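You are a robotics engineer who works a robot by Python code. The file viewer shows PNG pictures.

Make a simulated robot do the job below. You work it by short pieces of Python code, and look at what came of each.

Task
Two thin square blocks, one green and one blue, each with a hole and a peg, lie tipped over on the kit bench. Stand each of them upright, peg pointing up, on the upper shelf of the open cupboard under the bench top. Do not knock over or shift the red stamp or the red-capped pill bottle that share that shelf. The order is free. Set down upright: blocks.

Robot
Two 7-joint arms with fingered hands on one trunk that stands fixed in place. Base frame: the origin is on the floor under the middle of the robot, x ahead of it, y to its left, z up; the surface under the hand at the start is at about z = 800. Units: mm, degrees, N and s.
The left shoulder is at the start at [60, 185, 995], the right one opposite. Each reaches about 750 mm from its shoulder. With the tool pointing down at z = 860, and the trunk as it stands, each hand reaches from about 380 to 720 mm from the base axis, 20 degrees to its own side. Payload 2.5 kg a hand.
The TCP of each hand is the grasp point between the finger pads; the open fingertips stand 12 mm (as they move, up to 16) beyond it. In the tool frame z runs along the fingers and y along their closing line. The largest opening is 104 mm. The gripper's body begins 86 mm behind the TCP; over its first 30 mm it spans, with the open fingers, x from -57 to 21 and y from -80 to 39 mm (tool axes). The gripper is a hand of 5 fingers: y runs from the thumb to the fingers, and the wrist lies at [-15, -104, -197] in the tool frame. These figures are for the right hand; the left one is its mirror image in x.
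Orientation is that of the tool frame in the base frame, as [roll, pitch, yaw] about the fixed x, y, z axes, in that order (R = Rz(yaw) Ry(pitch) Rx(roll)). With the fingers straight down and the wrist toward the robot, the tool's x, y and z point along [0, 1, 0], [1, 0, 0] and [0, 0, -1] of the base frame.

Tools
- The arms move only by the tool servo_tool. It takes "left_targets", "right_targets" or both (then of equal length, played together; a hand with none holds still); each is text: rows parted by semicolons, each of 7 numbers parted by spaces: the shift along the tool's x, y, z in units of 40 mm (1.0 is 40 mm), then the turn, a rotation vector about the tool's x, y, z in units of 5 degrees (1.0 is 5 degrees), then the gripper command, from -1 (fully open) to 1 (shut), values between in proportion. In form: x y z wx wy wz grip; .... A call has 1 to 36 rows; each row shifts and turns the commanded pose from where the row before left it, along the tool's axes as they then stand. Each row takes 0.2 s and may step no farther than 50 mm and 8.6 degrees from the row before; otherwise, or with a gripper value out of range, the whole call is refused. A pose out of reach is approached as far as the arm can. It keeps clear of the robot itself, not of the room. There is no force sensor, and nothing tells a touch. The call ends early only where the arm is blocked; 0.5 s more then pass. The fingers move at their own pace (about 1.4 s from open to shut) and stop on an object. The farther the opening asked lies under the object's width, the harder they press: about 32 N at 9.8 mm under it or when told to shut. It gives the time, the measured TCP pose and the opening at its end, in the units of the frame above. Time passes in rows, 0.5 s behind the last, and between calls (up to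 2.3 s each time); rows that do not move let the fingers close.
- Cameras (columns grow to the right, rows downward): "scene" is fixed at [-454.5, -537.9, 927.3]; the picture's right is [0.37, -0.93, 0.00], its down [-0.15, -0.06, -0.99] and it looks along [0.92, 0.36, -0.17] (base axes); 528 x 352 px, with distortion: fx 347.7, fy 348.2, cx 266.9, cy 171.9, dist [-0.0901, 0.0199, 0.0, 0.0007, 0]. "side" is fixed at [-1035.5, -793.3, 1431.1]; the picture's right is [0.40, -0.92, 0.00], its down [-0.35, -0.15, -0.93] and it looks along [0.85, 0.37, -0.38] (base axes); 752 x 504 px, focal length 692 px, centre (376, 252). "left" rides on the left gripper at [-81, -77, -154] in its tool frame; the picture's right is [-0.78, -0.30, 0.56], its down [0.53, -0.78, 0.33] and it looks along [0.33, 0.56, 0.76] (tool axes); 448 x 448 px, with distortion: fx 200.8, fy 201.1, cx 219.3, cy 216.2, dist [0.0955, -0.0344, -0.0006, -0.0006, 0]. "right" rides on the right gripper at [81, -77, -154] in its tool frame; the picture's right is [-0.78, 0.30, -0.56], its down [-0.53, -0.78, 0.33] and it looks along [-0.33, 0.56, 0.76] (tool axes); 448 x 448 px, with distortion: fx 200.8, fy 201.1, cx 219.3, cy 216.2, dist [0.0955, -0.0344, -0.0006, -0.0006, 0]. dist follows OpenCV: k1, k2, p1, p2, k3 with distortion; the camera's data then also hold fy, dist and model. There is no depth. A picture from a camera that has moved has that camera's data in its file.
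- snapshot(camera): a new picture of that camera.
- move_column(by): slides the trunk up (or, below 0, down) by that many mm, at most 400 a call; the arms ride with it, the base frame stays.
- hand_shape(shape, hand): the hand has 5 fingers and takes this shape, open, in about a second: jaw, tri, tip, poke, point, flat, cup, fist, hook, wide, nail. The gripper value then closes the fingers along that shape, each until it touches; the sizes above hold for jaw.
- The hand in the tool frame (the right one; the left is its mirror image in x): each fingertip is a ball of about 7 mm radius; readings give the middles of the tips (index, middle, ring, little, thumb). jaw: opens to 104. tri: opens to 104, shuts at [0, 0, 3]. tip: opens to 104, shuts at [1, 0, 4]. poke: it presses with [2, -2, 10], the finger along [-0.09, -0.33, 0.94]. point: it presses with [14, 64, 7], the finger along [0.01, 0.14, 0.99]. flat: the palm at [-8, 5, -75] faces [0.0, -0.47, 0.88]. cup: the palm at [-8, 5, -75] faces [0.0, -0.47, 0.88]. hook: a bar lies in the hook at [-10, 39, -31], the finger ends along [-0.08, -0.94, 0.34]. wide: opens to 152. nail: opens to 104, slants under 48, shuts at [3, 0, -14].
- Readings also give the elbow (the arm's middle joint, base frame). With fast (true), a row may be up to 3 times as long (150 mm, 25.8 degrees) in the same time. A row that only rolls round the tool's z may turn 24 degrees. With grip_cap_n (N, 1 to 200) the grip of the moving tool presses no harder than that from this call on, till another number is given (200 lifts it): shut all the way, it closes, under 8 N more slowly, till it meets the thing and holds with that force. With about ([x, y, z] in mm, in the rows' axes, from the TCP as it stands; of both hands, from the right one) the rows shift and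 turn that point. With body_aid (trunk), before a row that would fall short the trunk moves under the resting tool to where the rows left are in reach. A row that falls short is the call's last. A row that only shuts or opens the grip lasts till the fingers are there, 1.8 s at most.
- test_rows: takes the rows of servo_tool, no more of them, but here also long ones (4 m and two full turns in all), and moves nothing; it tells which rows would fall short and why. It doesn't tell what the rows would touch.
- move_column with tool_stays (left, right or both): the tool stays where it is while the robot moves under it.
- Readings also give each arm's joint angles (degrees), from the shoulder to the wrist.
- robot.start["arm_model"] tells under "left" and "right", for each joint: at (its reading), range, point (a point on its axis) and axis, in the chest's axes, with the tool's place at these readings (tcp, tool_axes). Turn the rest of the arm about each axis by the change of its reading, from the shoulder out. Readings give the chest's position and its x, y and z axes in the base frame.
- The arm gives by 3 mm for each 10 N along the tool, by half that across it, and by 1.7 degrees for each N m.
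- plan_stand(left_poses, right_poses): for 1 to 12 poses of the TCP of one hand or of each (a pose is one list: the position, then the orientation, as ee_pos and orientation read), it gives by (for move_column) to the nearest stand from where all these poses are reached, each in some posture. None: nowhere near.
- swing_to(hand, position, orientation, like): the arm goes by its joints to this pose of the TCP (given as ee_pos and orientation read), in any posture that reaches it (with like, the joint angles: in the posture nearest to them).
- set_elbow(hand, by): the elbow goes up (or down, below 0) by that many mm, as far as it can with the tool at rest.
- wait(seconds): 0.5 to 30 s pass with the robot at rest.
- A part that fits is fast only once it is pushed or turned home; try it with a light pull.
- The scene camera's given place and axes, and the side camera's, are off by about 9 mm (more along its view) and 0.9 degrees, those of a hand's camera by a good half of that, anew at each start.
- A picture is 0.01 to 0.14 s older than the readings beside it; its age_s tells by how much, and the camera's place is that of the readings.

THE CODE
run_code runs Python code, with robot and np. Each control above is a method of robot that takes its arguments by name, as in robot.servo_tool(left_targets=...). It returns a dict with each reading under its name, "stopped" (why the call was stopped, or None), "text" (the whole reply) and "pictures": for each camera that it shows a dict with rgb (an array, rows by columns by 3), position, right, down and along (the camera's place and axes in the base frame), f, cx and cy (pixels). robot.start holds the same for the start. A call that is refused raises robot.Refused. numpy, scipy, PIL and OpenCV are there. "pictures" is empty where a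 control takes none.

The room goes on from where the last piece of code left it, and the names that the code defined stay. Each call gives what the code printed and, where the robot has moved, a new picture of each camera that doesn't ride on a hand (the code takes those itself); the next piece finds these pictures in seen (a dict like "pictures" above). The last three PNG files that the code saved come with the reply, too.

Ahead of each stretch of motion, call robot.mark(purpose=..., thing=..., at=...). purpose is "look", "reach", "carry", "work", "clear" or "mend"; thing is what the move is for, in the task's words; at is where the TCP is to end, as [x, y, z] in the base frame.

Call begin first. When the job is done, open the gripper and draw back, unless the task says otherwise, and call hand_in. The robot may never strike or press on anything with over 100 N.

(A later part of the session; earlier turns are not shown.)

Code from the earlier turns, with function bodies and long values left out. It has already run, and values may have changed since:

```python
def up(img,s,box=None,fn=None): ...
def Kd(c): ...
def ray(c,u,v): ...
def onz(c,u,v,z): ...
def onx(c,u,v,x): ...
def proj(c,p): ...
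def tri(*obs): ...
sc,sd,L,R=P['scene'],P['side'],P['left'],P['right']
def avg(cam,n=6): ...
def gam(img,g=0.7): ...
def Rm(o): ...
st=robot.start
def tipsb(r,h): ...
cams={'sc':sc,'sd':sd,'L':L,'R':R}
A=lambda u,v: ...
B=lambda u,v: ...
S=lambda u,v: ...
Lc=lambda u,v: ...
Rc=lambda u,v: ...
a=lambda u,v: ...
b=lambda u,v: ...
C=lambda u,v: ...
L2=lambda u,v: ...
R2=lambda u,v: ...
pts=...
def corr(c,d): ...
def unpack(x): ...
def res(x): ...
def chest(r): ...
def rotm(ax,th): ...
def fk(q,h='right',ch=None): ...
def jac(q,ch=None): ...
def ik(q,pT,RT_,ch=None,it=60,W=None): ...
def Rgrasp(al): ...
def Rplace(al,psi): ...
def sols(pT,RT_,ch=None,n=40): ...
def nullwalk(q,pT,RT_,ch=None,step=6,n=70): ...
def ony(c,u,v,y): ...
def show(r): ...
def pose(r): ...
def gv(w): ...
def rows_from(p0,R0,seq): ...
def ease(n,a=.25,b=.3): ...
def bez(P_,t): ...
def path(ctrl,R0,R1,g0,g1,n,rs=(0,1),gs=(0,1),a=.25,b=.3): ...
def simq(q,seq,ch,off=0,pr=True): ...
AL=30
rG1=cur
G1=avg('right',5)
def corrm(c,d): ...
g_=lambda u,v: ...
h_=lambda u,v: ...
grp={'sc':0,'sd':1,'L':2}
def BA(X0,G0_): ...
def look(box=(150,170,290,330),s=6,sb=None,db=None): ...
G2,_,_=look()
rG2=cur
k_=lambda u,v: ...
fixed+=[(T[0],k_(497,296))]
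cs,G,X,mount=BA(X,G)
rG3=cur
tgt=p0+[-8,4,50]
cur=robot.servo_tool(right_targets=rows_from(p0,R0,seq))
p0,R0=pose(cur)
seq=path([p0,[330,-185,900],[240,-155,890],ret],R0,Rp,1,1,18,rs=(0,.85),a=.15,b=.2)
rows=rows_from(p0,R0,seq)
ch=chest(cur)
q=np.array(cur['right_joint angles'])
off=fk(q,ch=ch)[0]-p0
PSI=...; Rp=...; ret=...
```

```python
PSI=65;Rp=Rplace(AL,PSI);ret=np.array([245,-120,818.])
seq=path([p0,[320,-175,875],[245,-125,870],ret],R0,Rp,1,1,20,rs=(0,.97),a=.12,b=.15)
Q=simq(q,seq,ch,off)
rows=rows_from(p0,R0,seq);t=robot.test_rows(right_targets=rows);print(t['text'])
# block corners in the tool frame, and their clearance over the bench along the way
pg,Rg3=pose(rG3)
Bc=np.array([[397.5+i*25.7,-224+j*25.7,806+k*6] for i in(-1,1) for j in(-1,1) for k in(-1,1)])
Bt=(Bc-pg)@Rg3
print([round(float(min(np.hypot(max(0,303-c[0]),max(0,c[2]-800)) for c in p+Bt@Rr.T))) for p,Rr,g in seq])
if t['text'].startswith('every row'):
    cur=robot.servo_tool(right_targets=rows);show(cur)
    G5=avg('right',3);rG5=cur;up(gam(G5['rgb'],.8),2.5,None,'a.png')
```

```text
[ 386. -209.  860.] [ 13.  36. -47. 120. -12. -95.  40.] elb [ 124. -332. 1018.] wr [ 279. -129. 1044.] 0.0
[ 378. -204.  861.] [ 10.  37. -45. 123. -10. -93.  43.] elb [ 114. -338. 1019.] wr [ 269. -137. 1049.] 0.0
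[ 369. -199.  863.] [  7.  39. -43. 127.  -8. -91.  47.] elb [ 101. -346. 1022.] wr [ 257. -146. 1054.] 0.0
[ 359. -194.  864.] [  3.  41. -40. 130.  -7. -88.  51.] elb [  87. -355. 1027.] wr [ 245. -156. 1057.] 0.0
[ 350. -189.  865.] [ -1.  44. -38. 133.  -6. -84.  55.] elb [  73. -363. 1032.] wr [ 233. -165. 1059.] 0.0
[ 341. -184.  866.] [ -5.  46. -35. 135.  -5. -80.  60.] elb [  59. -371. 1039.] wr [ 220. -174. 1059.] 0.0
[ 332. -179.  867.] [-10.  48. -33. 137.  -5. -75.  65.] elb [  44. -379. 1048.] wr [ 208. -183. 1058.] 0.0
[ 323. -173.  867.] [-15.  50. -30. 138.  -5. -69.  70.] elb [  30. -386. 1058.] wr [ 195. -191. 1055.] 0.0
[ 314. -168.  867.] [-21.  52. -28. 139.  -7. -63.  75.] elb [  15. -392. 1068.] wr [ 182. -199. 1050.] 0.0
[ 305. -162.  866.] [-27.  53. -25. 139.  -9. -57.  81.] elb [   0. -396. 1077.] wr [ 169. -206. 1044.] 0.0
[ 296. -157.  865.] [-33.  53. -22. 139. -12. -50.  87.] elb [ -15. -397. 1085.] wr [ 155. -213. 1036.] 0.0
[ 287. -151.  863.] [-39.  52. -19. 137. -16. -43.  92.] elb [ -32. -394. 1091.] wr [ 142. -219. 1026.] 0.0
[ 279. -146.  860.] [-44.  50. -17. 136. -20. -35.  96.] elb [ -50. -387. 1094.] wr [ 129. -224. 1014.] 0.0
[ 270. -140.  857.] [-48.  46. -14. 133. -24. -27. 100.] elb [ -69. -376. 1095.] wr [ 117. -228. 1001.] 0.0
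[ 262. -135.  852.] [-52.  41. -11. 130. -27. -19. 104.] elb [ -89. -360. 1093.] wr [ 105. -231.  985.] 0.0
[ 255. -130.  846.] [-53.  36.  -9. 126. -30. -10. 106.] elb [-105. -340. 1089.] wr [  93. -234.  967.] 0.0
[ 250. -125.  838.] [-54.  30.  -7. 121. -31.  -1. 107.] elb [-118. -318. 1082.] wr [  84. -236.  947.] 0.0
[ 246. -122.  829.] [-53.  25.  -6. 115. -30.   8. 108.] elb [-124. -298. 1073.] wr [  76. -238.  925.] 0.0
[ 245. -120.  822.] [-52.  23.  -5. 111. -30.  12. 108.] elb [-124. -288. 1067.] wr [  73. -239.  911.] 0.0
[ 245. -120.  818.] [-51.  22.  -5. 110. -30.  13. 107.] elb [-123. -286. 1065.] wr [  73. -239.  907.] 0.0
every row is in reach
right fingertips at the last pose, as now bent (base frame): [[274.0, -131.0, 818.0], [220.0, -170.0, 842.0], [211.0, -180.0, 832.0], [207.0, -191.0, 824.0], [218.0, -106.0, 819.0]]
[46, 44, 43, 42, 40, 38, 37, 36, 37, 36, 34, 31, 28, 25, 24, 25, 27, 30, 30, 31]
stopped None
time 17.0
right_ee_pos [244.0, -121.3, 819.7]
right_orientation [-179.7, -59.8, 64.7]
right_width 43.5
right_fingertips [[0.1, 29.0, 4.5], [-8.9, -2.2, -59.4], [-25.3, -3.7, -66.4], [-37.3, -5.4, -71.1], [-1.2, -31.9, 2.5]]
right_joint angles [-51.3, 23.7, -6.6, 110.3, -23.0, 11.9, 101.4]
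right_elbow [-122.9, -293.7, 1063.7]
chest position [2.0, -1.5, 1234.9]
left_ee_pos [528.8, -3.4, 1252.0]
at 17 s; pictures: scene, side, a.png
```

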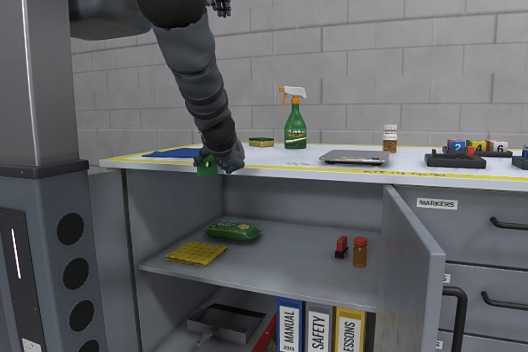

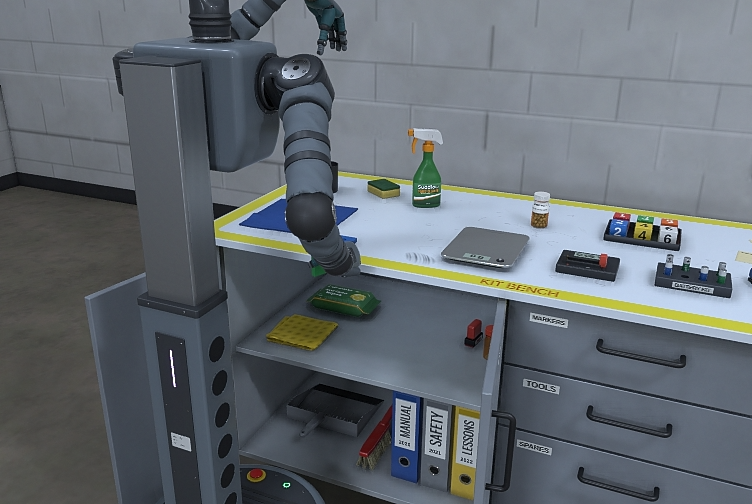

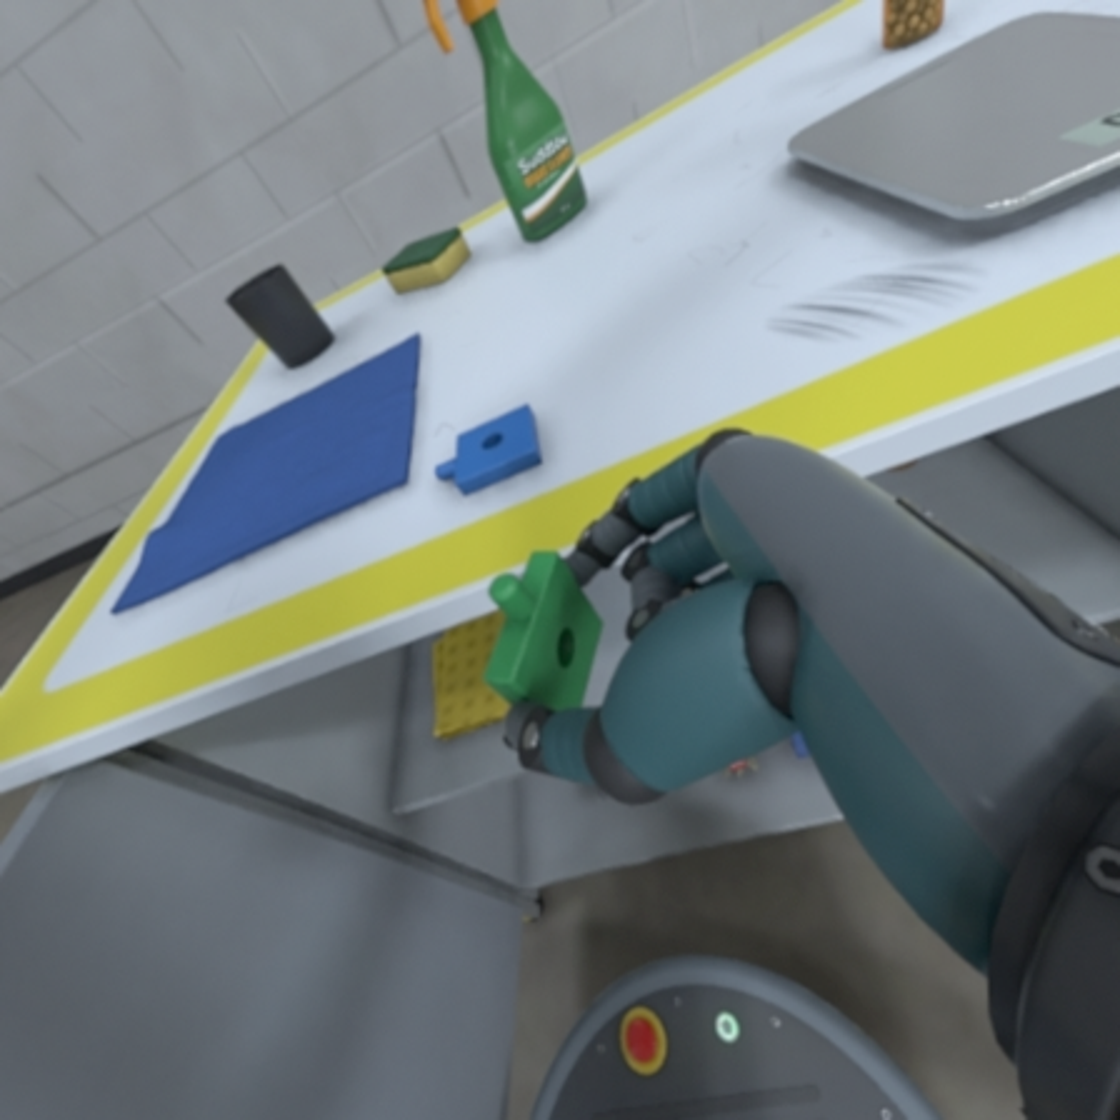

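```python
cur=robot.move_column(by=-245);show(cur)
G6=avg('right',4);rG6=cur;up(gam(G6['rgb'],.7),3,None,'a.png')
up(gam(G5['rgb'],.7),8,(140,220,260,340),'b.png')
```

```text
stopped None
time 20.6
right_ee_pos [243.3, -122.9, 575.4]
right_orientation [-179.5, -59.7, 64.6]
right_width 43.5
right_fingertips [[0.1, 29.0, 4.5], [-8.9, -2.2, -59.4], [-25.3, -3.7, -66.4], [-37.3, -5.4, -71.1], [-1.2, -31.9, 2.5]]
right_joint angles [-51.5, 23.1, -5.9, 110.4, -26.5, 12.2, 104.5]
right_elbow [-124.2, -286.7, 819.4]
chest position [3.3, -1.3, 990.4]
left_ee_pos [528.0, -2.8, 1006.9]
at 21 s; pictures: scene, side, a.png, b.png
```

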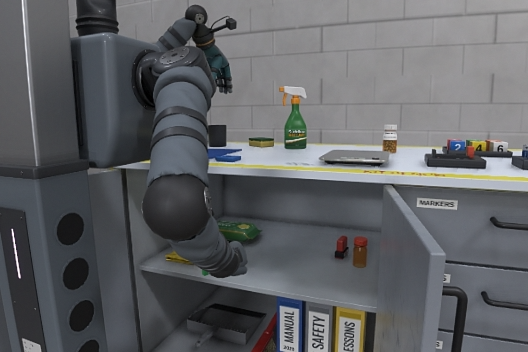

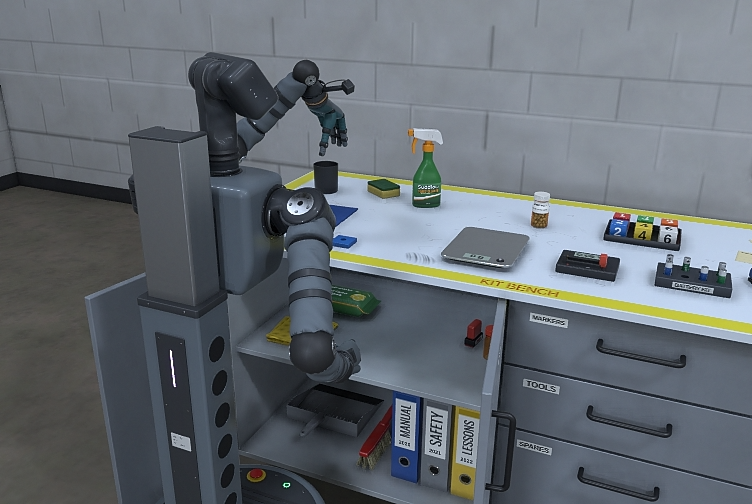

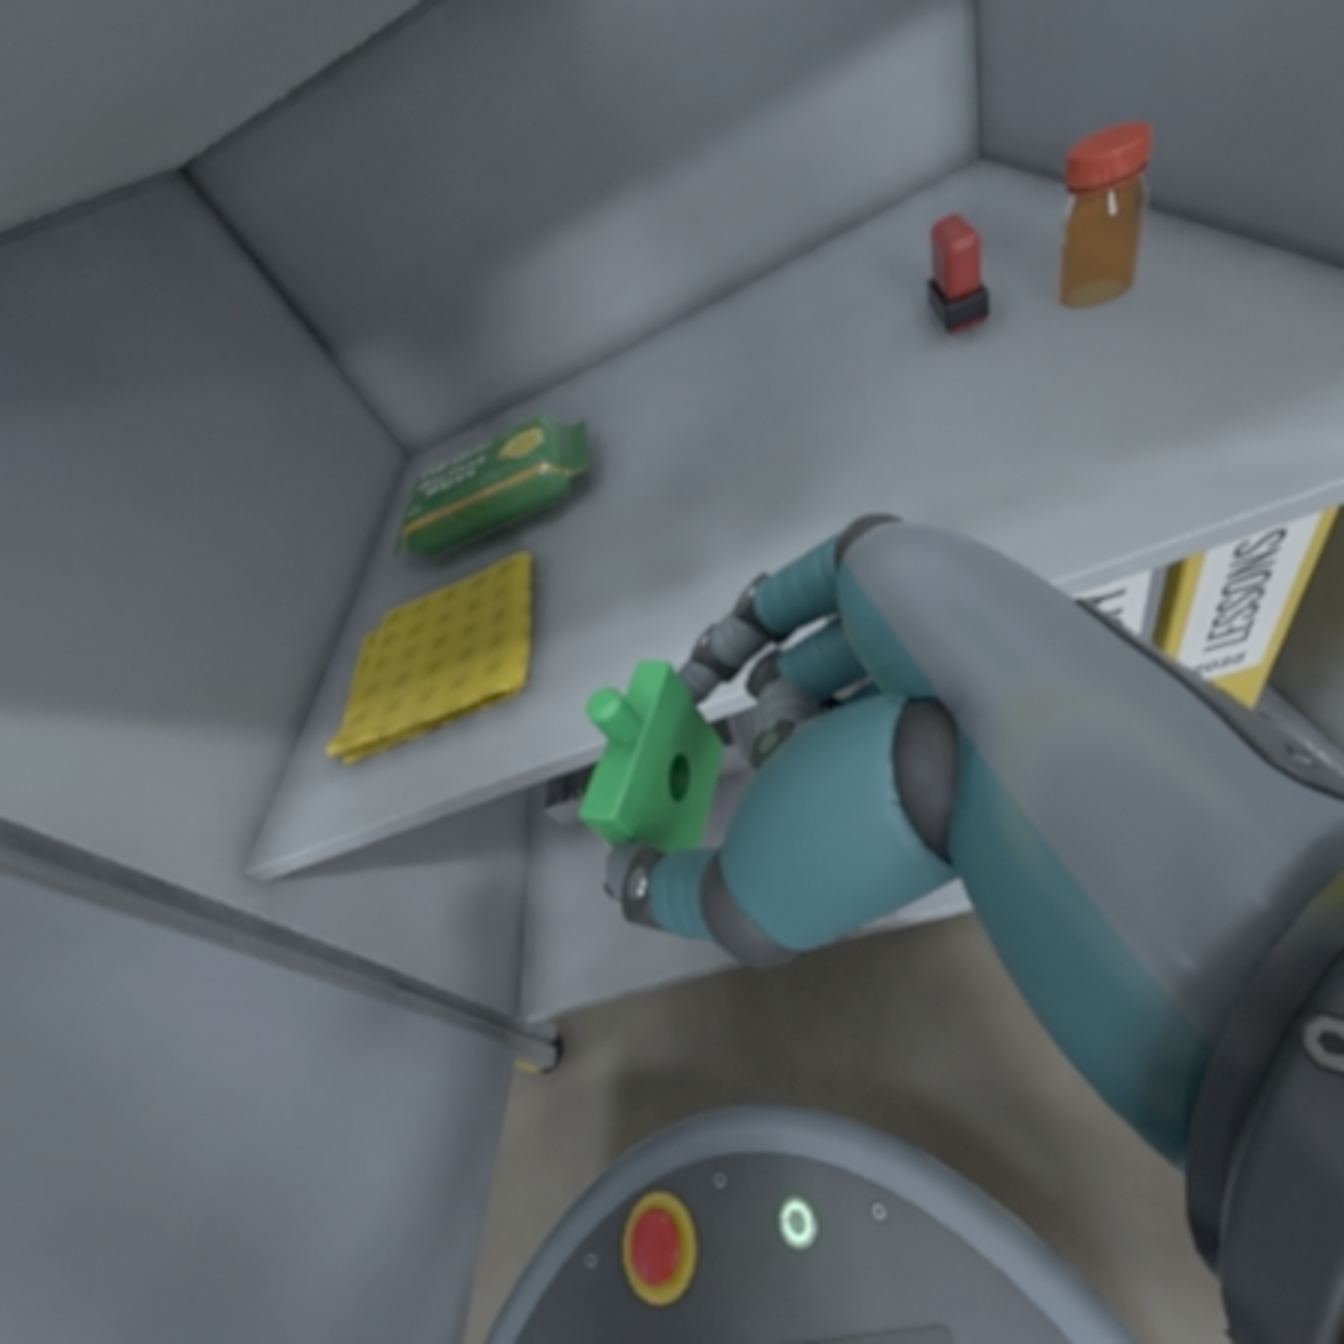

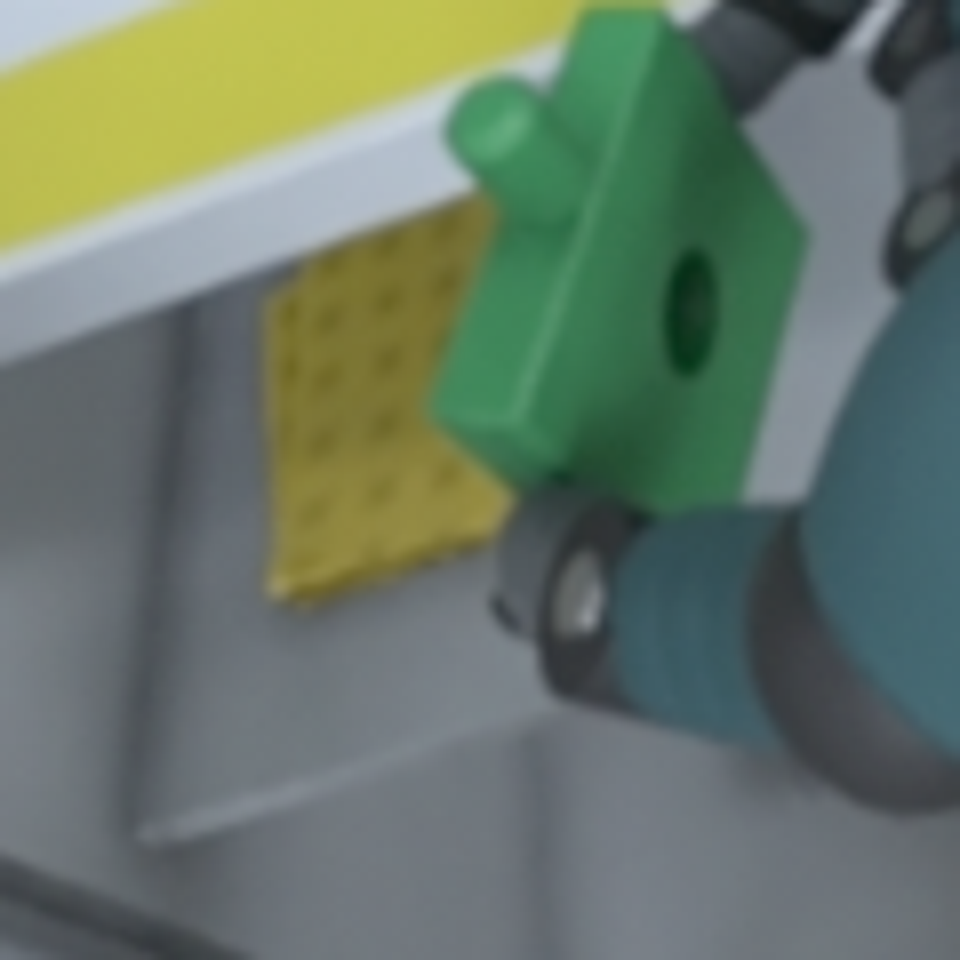

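```python
cams['G5']=G5;cams['G6']=G6
m_=lambda u,v:('G6',u/3,v/3); n_=lambda u,v:('G5',140+u/8,220+v/8); n2=lambda u,v:('G5',u/2.5,v/2.5)
pts['shFL'][0]+= [m_(247,871),n_(132,838)]
pts['shBL'][0]+= [m_(408,457)]
pts['stamp'][0]+= [m_(967,328)]
pts['yc2'][0]+= [m_(529,553)]
pts['yc3'][0]+= [m_(329,750),n_(270,590)]
pts['bh'][0]+=[n2(493,440)];pts['cloth'][0]+=[n2(420,334)];pts['cup'][0]+=[n2(255,283)]
pts['shBR']=([m_(982,158)],{0:('xb',0),2:('zs',0)})
for i,o in enumerate([m_(560,764),m_(1100,569),m_(1340,481),n_(400,760)]): pts['sf%d'%i]=([o],{0:('xs',0),2:('zs',0)})
pts['e11']=([n2(1120,323)],{0:('xe',0),2:('zt',0)});pts['e12']=([n2(0,762)],{0:('xe',0),2:('zt',0)})
pts.pop('se2')
cs,G,X,mount=BA(X,G)
for n in ['shFL','shBL','shBR','stamp','pillb','yc1','yc2','yc3','sf0','sf1','sf2','sf3','se0','se1','bh','cloth']:print(n,X[n],[ (proj(cs[o[0]],X[n])[0]-o[1:]).round(1).tolist() for o in pts[n][0]])
```

```text
Traceback (most recent call last):
  File "code20", line 4, in <module>
    pts['shFL'][0]+= [m_(247,871),n_(132,838)]
    ~~~~~~~~~~~^^^
TypeError: 'tuple' object does not support item assignment
at 21 s; pictures: none, as the robot has not moved
```

```python
pts['shFL'][0].append(n_(132,838))
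pts['shBL'][0].append(m_(408,457))
pts['stamp'][0].append(m_(967,328))
pts['yc2'][0].append(m_(529,553))
pts['yc3'][0].extend([m_(329,750),n_(270,590)])
pts['bh'][0].append(n2(493,440));pts['cloth'][0].append(n2(420,334));pts['cup'][0].append(n2(255,283))
pts['shBR']=([m_(982,158)],{0:('xb',0),2:('zs',0)})
for i,o in enumerate([m_(560,764),m_(1100,569),m_(1340,481),n_(400,760)]): pts['sf%d'%i]=([o],{0:('xs',0),2:('zs',0)})
pts['e11']=([n2(1120,323)],{0:('xe',0),2:('zt',0)});pts['e12']=([n2(0,762)],{0:('xe',0),2:('zt',0)})
pts.pop('se2');print(pts['shFL'])
cs,G,X,mount=BA(X,G)
for n in ['shFL','shBL','shBR','stamp','pillb','yc1','yc2','yc3','sf0','sf1','sf2','sf3','se0','se1','bh','cloth']:print(n,X[n],[ (proj(cs[o[0]],X[n])[0]-o[1:]).round(1).tolist() for o in pts[n][0]])
```

```text
([('sc', 139.5, 265.5), ('sd', 236.25, 346.5), ('G6', 82.33333333333333, 290.3333333333333), ('G5', 156.5, 324.75), ('G5', 156.5, 324.75)], {0: ('xs', 0), 1: ('yl', 0), 2: ('zs', 0)})
126.30149515745356 454 [[1.55, -0.28, -0.91, 0.07, 0.21, 0.7], [4.06, 0.27, -3.46, -0.01, 0.16, -0.2], [0.92, -2.71, 1.44, 0.06, 0.03, -0.32], [-0.83, 0.32, 0.74, 0.02, -0.07, 0.27]]
{'zb': (812.3, 0.7), 'zt': (800.4, 0.8), 'xd': (321.8, 3.9), 'xs': (354.6, 2.2), 'yl': (221.5, 3.3), 'zs': (459.0, 2.2), 'xb': (932.8, 6.8), 'zd': (775.3, 2.3), 'xe': (303.4, 1.3), 'zu': (781.1, 1.1), 'xw': (332.2, 3.7), 'yaw': (-0.6, 0.2)}
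shFL [356.8 220.1 457.9] [[-0.2, -0.8], [0.3, 0.6], [-2.2, 0.2], [-0.4, -0.3], [-0.4, -0.3]]
shBL [934.9 215.4 459. ] [[1.4, 0.2], [0.1, -0.4]]
shBR [ 927.7 -522.4  459.1] [[0.1, 0.1]]
stamp [ 617.4 -373.2  459.1] [[0.3, 0.0], [-0.2, -0.8], [0.2, 0.4]]
pillb [ 593.5 -439.8  459. ] [[-0.0, -0.0]]
yc1 [423.3  15.3 461. ] [[-0.1, 0.0], [0.1, 0.0]]
yc2 [574.3  12.5 467. ] [[0.3, -0.0], [0.2, 0.7], [-1.3, -0.1]]
yc3 [426.3 166.1 467.1] [[0.6, 0.2], [0.1, 0.5], [-0.0, 0.5], [-0.8, -0.6]]
sf0 [353.9 -19.1 458.8] [[-0.1, -2.2]]
sf1 [ 351.8 -316.9  459.1] [[0.2, 0.1]]
sf2 [ 354.  -413.8  458.9] [[0.5, 0.1]]
sf3 [355.4 112.2 459. ] [[0.0, -0.6]]
se0 [ 353.  -170.5  459.3] [[-0.1, 1.1]]
se1 [ 349.7 -504.5  459.3] [[-0.1, 1.1]]
bh [400.7 -91.6 812.2] [[-0.0, -0.4], [-0.8, 0.1], [-1.7, -0.0], [0.4, 0.3], [-3.0, 2.4]]
cloth [661.  -13.5 802.5] [[0.3, 0.1], [0.3, -0.2], [0.7, -0.1], [-1.3, 1.0]]
at 21 s; pictures: none, as the robot has not moved
```

```python
pts['shFL'][0].pop()
for nm,c,r_ in [('R',R,st),('G1',G1,rG1),('G2',G2,rG2),('G5',G5,rG5),('G6',G6,rG6)]:
    p,Rr=pose(r_);print(nm,Rr.T@(c['position']-p),(Rr.T@c['along']).round(4).tolist(),(Rr.T@c['right']).round(4).tolist())
for n in pts:
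    for o in pts[n][0]:
        e=proj(cs[o[0]],X[n])[0]-o[1:]
        if np.linalg.norm(e)>1.1:print(n,o[0],e)
print([(o[0],(proj(cs[o[0]],p)[0]-o[1:]).round(1).tolist()) for p,o in fixed])
up(gam(G5['rgb'],.8),10,(155,120,235,210),'a.png')
up(gam(G6['rgb'],.7),8,(70,170,200,305),'b.png')
up(gam(G6['rgb'],.7),6,(290,30,448,210),'c.png')
```

```text
R [  82.4  -77.1 -153.8] [-0.3326, 0.5557, 0.7619] [-0.7776, 0.2955, -0.5549]
G1 [  80.3  -76.9 -154.6] [-0.3338, 0.555, 0.7618] [-0.7763, 0.2965, -0.5562]
G2 [  81.2  -76.4 -154.1] [-0.3308, 0.5551, 0.7632] [-0.7759, 0.3002, -0.5547]
G5 [  82.   -75.9 -154.5] [-0.3339, 0.5554, 0.7616] [-0.7765, 0.296, -0.5563]
G6 [  80.1  -77.4 -152.7] [-0.3335, 0.5573, 0.7605] [-0.7758, 0.296, -0.5571]
bh sc [-1.7 -0. ]
bh G5 [-3.   2.4]
b4 sd [-1.1 -0.5]
cloth G5 [-1.3  1. ]
K sd [1.3 0.1]
H R [-1.6  0.3]
H sc [1.3 0.2]
pill sc [ 1.2 -0. ]
noz sc [ 2.  -1.1]
noz sd [ 0.8 -2. ]
cup sc [ 1.4 -0.1]
shFL G6 [-2.2  0.2]
shBL sc [1.4 0.2]
yc2 G6 [-1.3 -0.1]
d1 sd [1.4 0.4]
d2 sd [0.8 1. ]
se1 sc [-0.1  1.1]
sb0 sc [-0.1  1.5]
e1 R [ 0.3 -1.4]
e4 sd [-0.  -1.3]
g3l sd [1.  0.7]
sf0 G6 [-0.1 -2.2]
[('sc', [1.1, -0.2]), ('sc', [0.6, -1.4]), ('sc', [0.3, -1.1]), ('sc', [0.2, -0.6]), ('sc', [0.5, -1.0]), ('sd', [1.0, 0.4]), ('sd', [-0.1, -0.2]), ('sd', [-0.2, 0.0]), ('sd', [-0.1, 0.4]), ('sd', [-0.3, 0.8]), ('sd', [-0.7, 0.6]), ('G1', [-2.4, -1.6]), ('G1', [-1.5, -0.6]), ('sc', [-0.4, 0.4]), ('sc', [-0.4, -0.0]), ('sd', [-0.4, -0.3]), ('R', [-1.0, 2.1]), ('G2', [0.2, 0.2])]
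at 21 s; pictures: a.png, b.png, c.png
```

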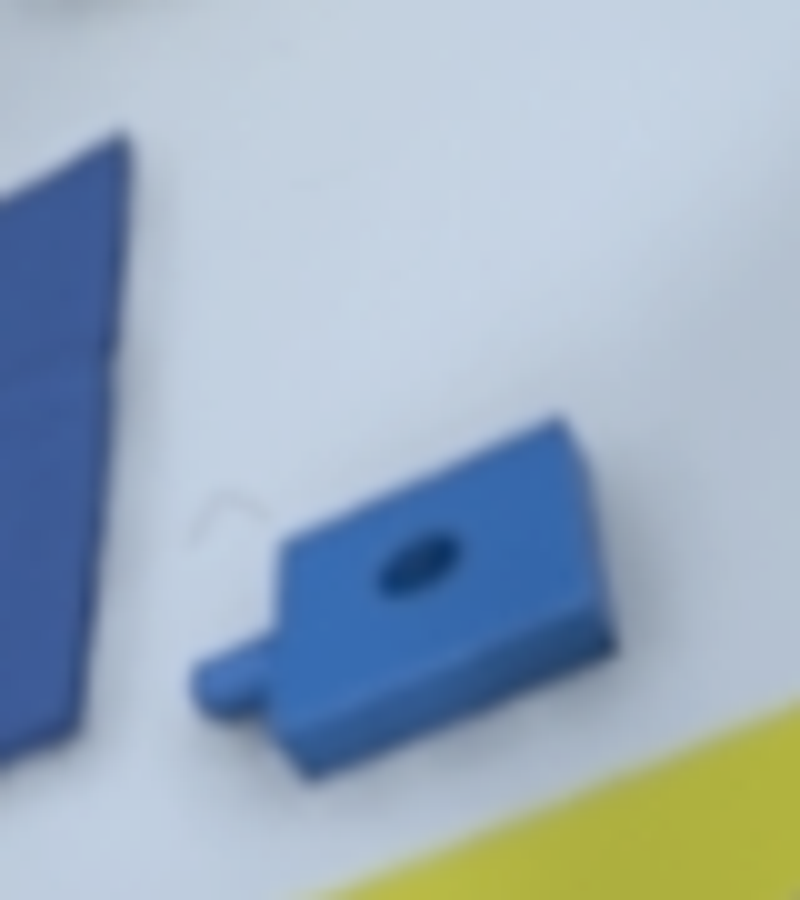

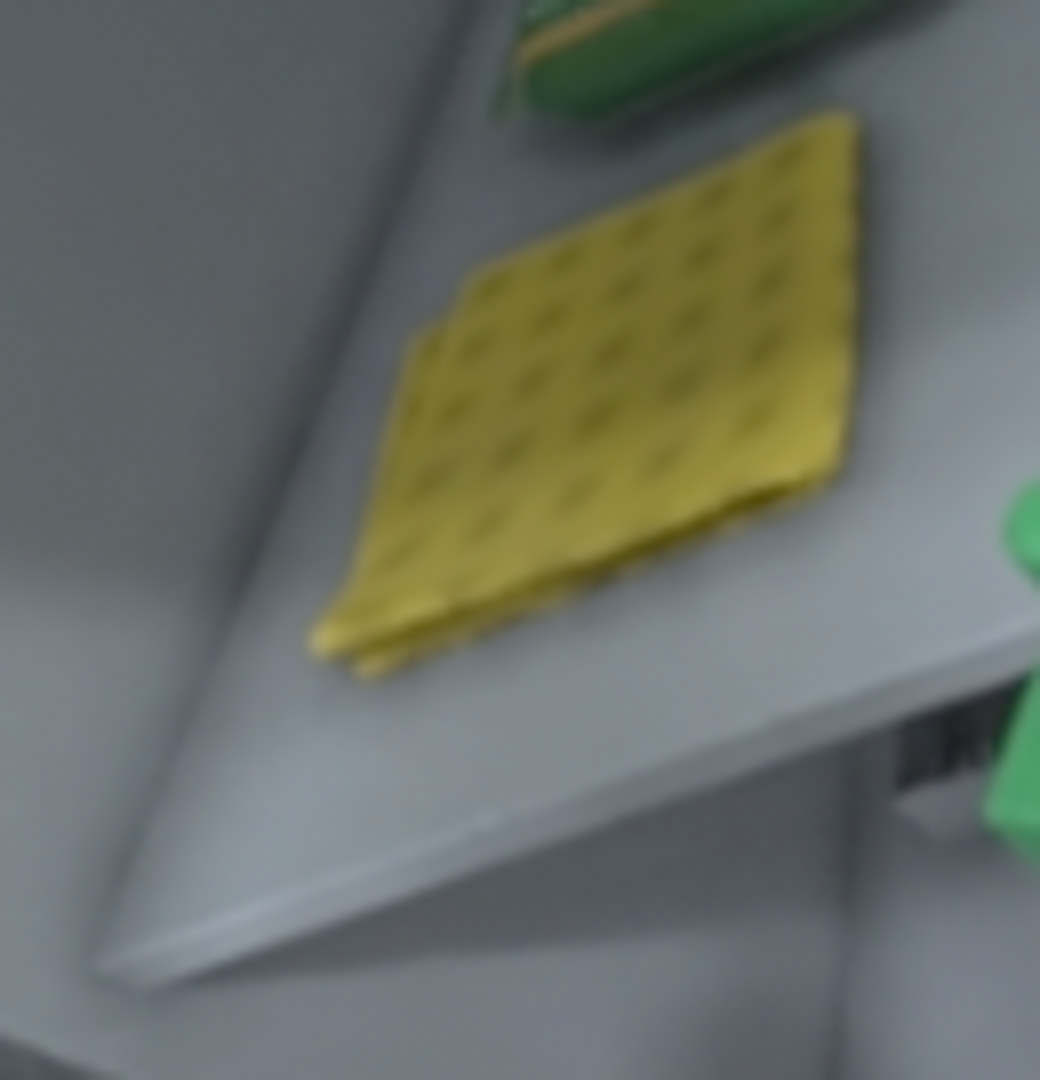

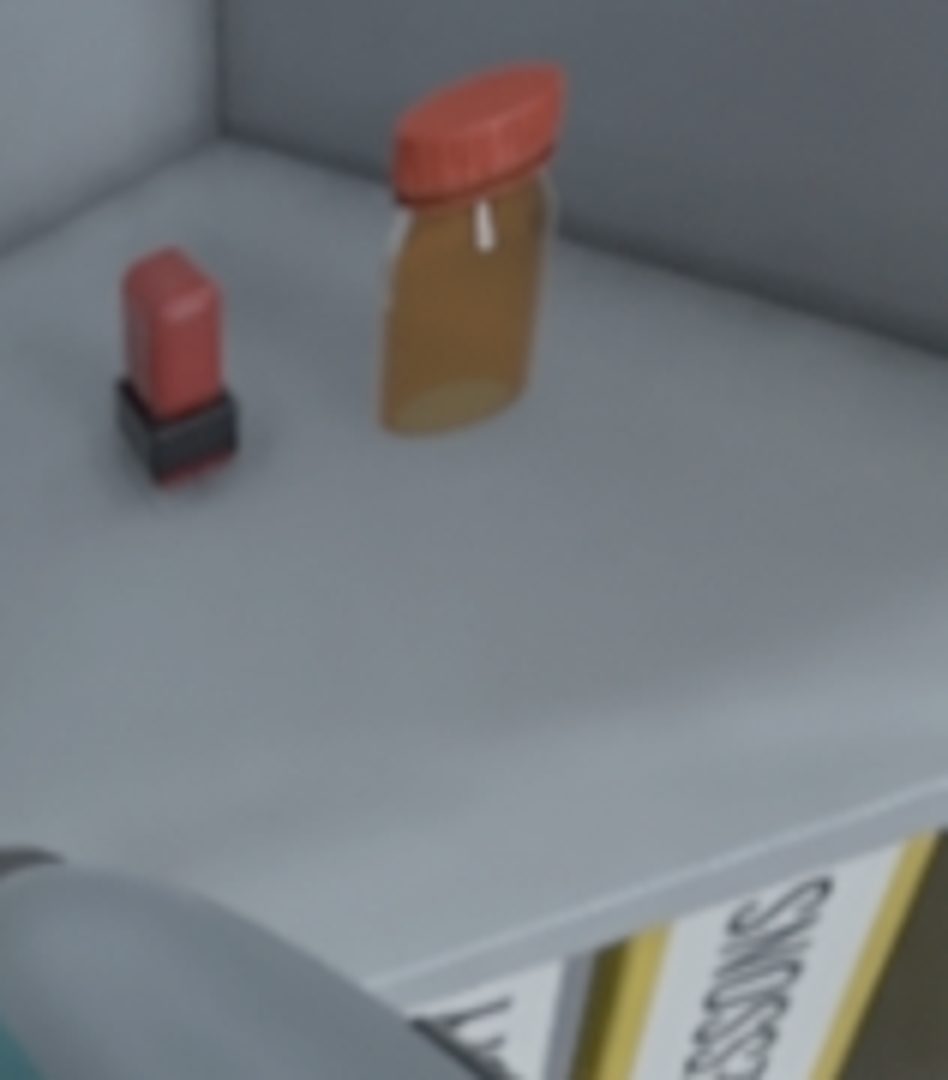

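```python
def projf(c,p):
    q=(np.atleast_2d(p)-c['position'])@np.array([c['right'],c['down'],c['along']]).T
    x,y=q[:,0]/q[:,2],q[:,1]/q[:,2];k1,k2,p1,p2,k3=c.get('dist',np.zeros(5));r2=x*x+y*y;f=1+k1*r2+k2*r2*r2
    return np.c_[c['f']*(x*f+2*p1*x*y+p2*(r2+2*x*x))+c['cx'],c.get('fy',c['f'])*(y*f+p1*(r2+2*y*y)+2*p2*x*y)+c['cy']]
def BA(X0,G0_):
    names=list(pts);gn=list(G0_);hv=[k for k in cams if k not in grp];nh=24+6*len(hv)
    x0=[np.zeros(nh),list(G0_.values())]
    for n in names:
        ob,con=pts[n]
        if n in X0:p=X0[n]
        elif 2 in con: p=onz(cams[ob[0][0]],*ob[0][1:],G0_[con[2][0]])
        else: p=tri(*[(cams[o[0]],o[1],o[2]) for o in ob])[0]
        x0.append(p)
    x=np.concatenate(x0)
    ob={k:[(i,o[1],o[2]) for i,n in enumerate(names) for o in pts[n][0] if o[0]==k] for k in cams}
    ob={k:(np.array([t[0] for t in v],int),np.array([t[1:] for t in v])) for k,v in ob.items() if v}
    fx={k:(np.array([p for p,o in fixed if o[0]==k]),np.array([o[1:] for p,o in fixed if o[0]==k])) for k in {o[0] for p,o in fixed}}
    cn=np.array([(i,ax,gn.index(g),of) for i,n in enumerate(names) for ax,(g,of) in pts[n][1].items()]);ci=cn[:,:3].astype(int)
    def cms(x):
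        cs={k:corrm(cams[k],x[6*i:6*i+6]) for k,i in grp.items()}
        for j,k in enumerate(hv):cs[k]=corrm(cams[k],x[18:24]+x[24+6*j:30+6*j])
        return cs
    sp=np.r_[[6]*3,[.55]*3,[6]*3,[.55]*3,[3.3]*3,[.3]*3,[3.3]*3,[.3]*3,([.7]*3+[.12]*3)*len(hv)]
    def res(x):
        cs=cms(x);g=x[nh:nh+len(gn)];Xp=x[nh+len(gn):].reshape(-1,3)
        r=[x[:nh]/sp]
        for k,(i,uv) in ob.items():r.append(((projf(cs[k],Xp[i])-uv)/.5).ravel())
        for k,(p,uv) in fx.items():r.append(((projf(cs[k],p)-uv)/.8).ravel())
        q=(Xp-[300,0,0])@rotm([0,0,1],np.radians(g[gn.index('yaw')]))+[300,0,0]
        r.append((q[ci[:,0],ci[:,1]]-g[ci[:,2]]-cn[:,3])/np.where(cn[:,3]>0,2.5,.5));r.append([(g[gn.index('zt')]-800)/5])
        return np.concatenate(r)
    for it in range(12):
        r=res(x)
        if it<3 or it==8:J=np.array([(res(x+1e-3*e)-r)/1e-3 for e in np.eye(len(x))]).T
        w=np.ones(len(r)) if it<2 else 1/np.sqrt(1+(r/1.5)**2);w[:nh]=1
        Hs=J.T@(J*w[:,None])+1e-7*np.eye(len(x));x=x-np.linalg.solve(Hs,J.T@(w*r))
    sg=np.sqrt(np.diag(np.linalg.inv(Hs)));cs=cms(x);G=dict(zip(gn,x[nh:nh+len(gn)]));X=dict(zip(names,x[nh+len(gn):].reshape(-1,3)))
    print(round((res(x)**2).sum()),len(r),x[:nh].reshape(-1,6).round(2).tolist())
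    print({g:(round(float(G[g]),1),round(float(sg[nh+i]),1)) for i,g in enumerate(gn)})
    for n in pts:
        for o in pts[n][0]:
            e=projf(cs[o[0]],X[n])[0]-o[1:]
            if np.linalg.norm(e)>1.1:print(n,o[0],e)
    return cs,G,X,x[18:24]
v_=lambda u,v:('G5',155+u/10,120+v/10);w_=lambda u,v:('G6',70+u/8,170+v/8);y_=lambda u,v:('G6',290+u/6,30+v/6)
pts['bh'][0][-1]=v_(420,566)
for n,o in[('b1',v_(284,545)),('b2',v_(562,414)),('b3',v_(601,601)),('b4',v_(283,731))]:pts[n][0].append(o)
pts['shFL'][0][2]=w_(90,967)
pts['sf0'][0][0]=w_(1035,625);pts['sf1'][0][0]=y_(380,986);pts['sf2'][0][0]=y_(940,782)
pts['pillb'][0].append(y_(455,403))
pts['yc1'][0].append(w_(835,487))
pts['dot1']=([w_(400,551),n_(316,510)],{2:('zs',8)});pts['dot2']=([w_(489,521),n_(383,488)],{2:('zs',8)})
cs,G,X,mount=BA(X,G)
for n in ['shFL','stamp','pillb','yc1','yc2','yc3','dot1','dot2','sf0','sf1','bh','b1','b2','b3','b4','gh']:print(n,X[n])
```

```text
248 474 [[-6.91, -2.58, -4.47, -0.06, 0.74, 0.77], [3.34, 1.95, -5.38, 0.03, 0.21, -0.37], [4.98, -2.37, 4.61, -0.23, 0.15, -0.47], [-3.85, 3.52, 5.36, 0.45, -0.0, 0.45], [0.3, -0.17, 0.41, 0.09, 0.06, -0.04], [0.09, -0.2, 0.63, 0.0, 0.01, -0.06], [0.11, -0.32, -0.21, 0.03, 0.03, 0.01], [-0.43, 0.93, -0.18, -0.01, -0.09, 0.08], [-0.24, -0.08, -0.41, -0.04, -0.01, 0.08]]
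{'zb': (811.2, 0.5), 'zt': (800.4, 0.5), 'xd': (321.9, 2.9), 'xs': (358.2, 1.3), 'yl': (221.8, 2.0), 'zs': (456.4, 1.4), 'xb': (941.8, 4.1), 'zd': (774.5, 1.6), 'xe': (304.7, 0.8), 'zu': (780.6, 0.8), 'xw': (335.7, 2.3), 'yaw': (-0.4, 0.1)}
bh sc [-1.2  0.4]
e1 R [ 0.3 -1.4]
e3 sd [ 0.1 -1.1]
e4 sd [ 0.1 -1.8]
wl1 sc [ 1.2 -0.1]
e11 G5 [0.3 3.2]
shFL [359.8 221.2 456. ]
stamp [ 623.7 -373.3  456. ]
pillb [ 591.5 -443.7  456.4]
yc1 [420.   11.9 460.7]
yc2 [578.6  13.1 464.4]
yc3 [429.  167.3 466.1]
dot1 [454.4 149.5 465.2]
dot2 [453.9 120.8 464.3]
sf0 [357.8 -40.7 456.2]
sf1 [ 356.  -295.7  456.1]
bh [399.9 -94.  811.4]
b1 [424.9 -68.4 811.2]
b2 [ 425.3 -119.8  811.3]
b3 [ 374.2 -120.2  811. ]
b4 [374.2 -68.7 810.9]
gh [ 400.1 -224.8  811.7]
at 21 s; pictures: none, as the robot has not moved
```

```python
p0,R0=pose(cur);ch=chest(cur);q=np.array(cur['right_joint angles']);off=fk(q,ch=ch)[0]-p0
hov=np.array([440,-105,503.])
seq=path([p0,[360,-112,550],[440,-105,545],hov],R0,Rp,1,1,13,a=.2,b=.4)
Q=simq(q,seq,ch,off)
rows=rows_from(p0,R0,seq)
t=robot.test_rows(right_targets=rows_from(p0,R0,seq+[(hov-[0,0,18],Rp,1)]));print(t['text'])
if t['text'].startswith('every row'):
    robot.mark(purpose='carry',thing='green block',at=[440,-105,490])
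    cur=robot.servo_tool(right_targets=rows);show(cur)
    G7,S7,D7=look();rG7=cur;up(gam(G7['rgb'],.7),3,None,'c.png')
```

```text
[ 251. -122.  574.] [-50.  24.  -7. 110. -26.  11. 105.] elb [-116. -293.  816.] wr [  81. -238.  662.] 0.0
[ 267. -121.  570.] [-46.  25.  -9. 109. -26.   9. 106.] elb [-103. -297.  806.] wr [  97. -236.  658.] 0.0
[ 288. -119.  566.] [-41.  27. -11. 107. -25.   6. 108.] elb [ -85. -302.  794.] wr [ 118. -234.  654.] 0.0
[ 310. -117.  562.] [-36.  28. -14. 104. -25.   4. 109.] elb [ -65. -305.  783.] wr [ 140. -232.  649.] 0.0
[ 332. -115.  558.] [-30.  28. -16. 101. -24.   3. 110.] elb [ -45. -308.  774.] wr [ 162. -230.  645.] 0.0
[ 354. -113.  553.] [-25.  29. -19.  98. -23.   2. 111.] elb [ -24. -309.  765.] wr [ 184. -228.  640.] 0.0
[ 376. -111.  548.] [-20.  29. -22.  94. -23.   1. 112.] elb [  -3. -308.  758.] wr [ 205. -226.  635.] 0.0
[ 397. -109.  542.] [-14.  28. -24.  90. -22.   1. 113.] elb [  18. -305.  752.] wr [ 227. -224.  629.] 0.0
[ 417. -107.  534.] [-10.  27. -26.  84. -22.   2. 113.] elb [  37. -300.  747.] wr [ 246. -223.  621.] 0.0
[ 430. -106.  525.] [ -6.  25. -27.  79. -22.   4. 113.] elb [  52. -292.  742.] wr [ 260. -221.  611.] 0.0
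[ 438. -105.  515.] [ -4.  23. -26.  74. -22.   7. 113.] elb [  61. -284.  739.] wr [ 267. -221.  601.] 0.0
[ 440. -105.  507.] [ -3.  22. -26.  71. -23.   9. 112.] elb [  65. -278.  736.] wr [ 269. -221.  593.] 0.0
[ 440. -105.  503.] [ -3.  21. -25.  70. -23.  10. 111.] elb [  66. -274.  735.] wr [ 270. -221.  590.] 0.0
every row is in reach
right fingertips at the last pose, as now bent (base frame): [[470.0, -113.0, 484.0], [416.0, -153.0, 507.0], [409.0, -165.0, 497.0], [404.0, -174.0, 489.0], [414.0, -88.0, 483.0]]
stopped None
time 23.6
right_ee_pos [442.5, -102.7, 504.1]
right_orientation [179.7, -60.3, 65.3]
right_width 8.5
right_fingertips [[0.5, 10.7, 3.7], [-9.4, -3.3, -48.2], [-25.4, -6.6, -54.5], [-36.6, -7.7, -62.3], [0.0, -12.0, 3.1]]
right_joint angles [-2.5, 21.3, -25.9, 69.5, -18.8, 9.8, 107.5]
right_elbow [65.5, -276.2, 736.2]
chest position [3.9, -0.8, 990.8]
left_ee_pos [528.1, -2.8, 1006.5]
crop origins 211 225 324 311
at 24 s; pictures: scene, side, a.png, b.png, c.png
```

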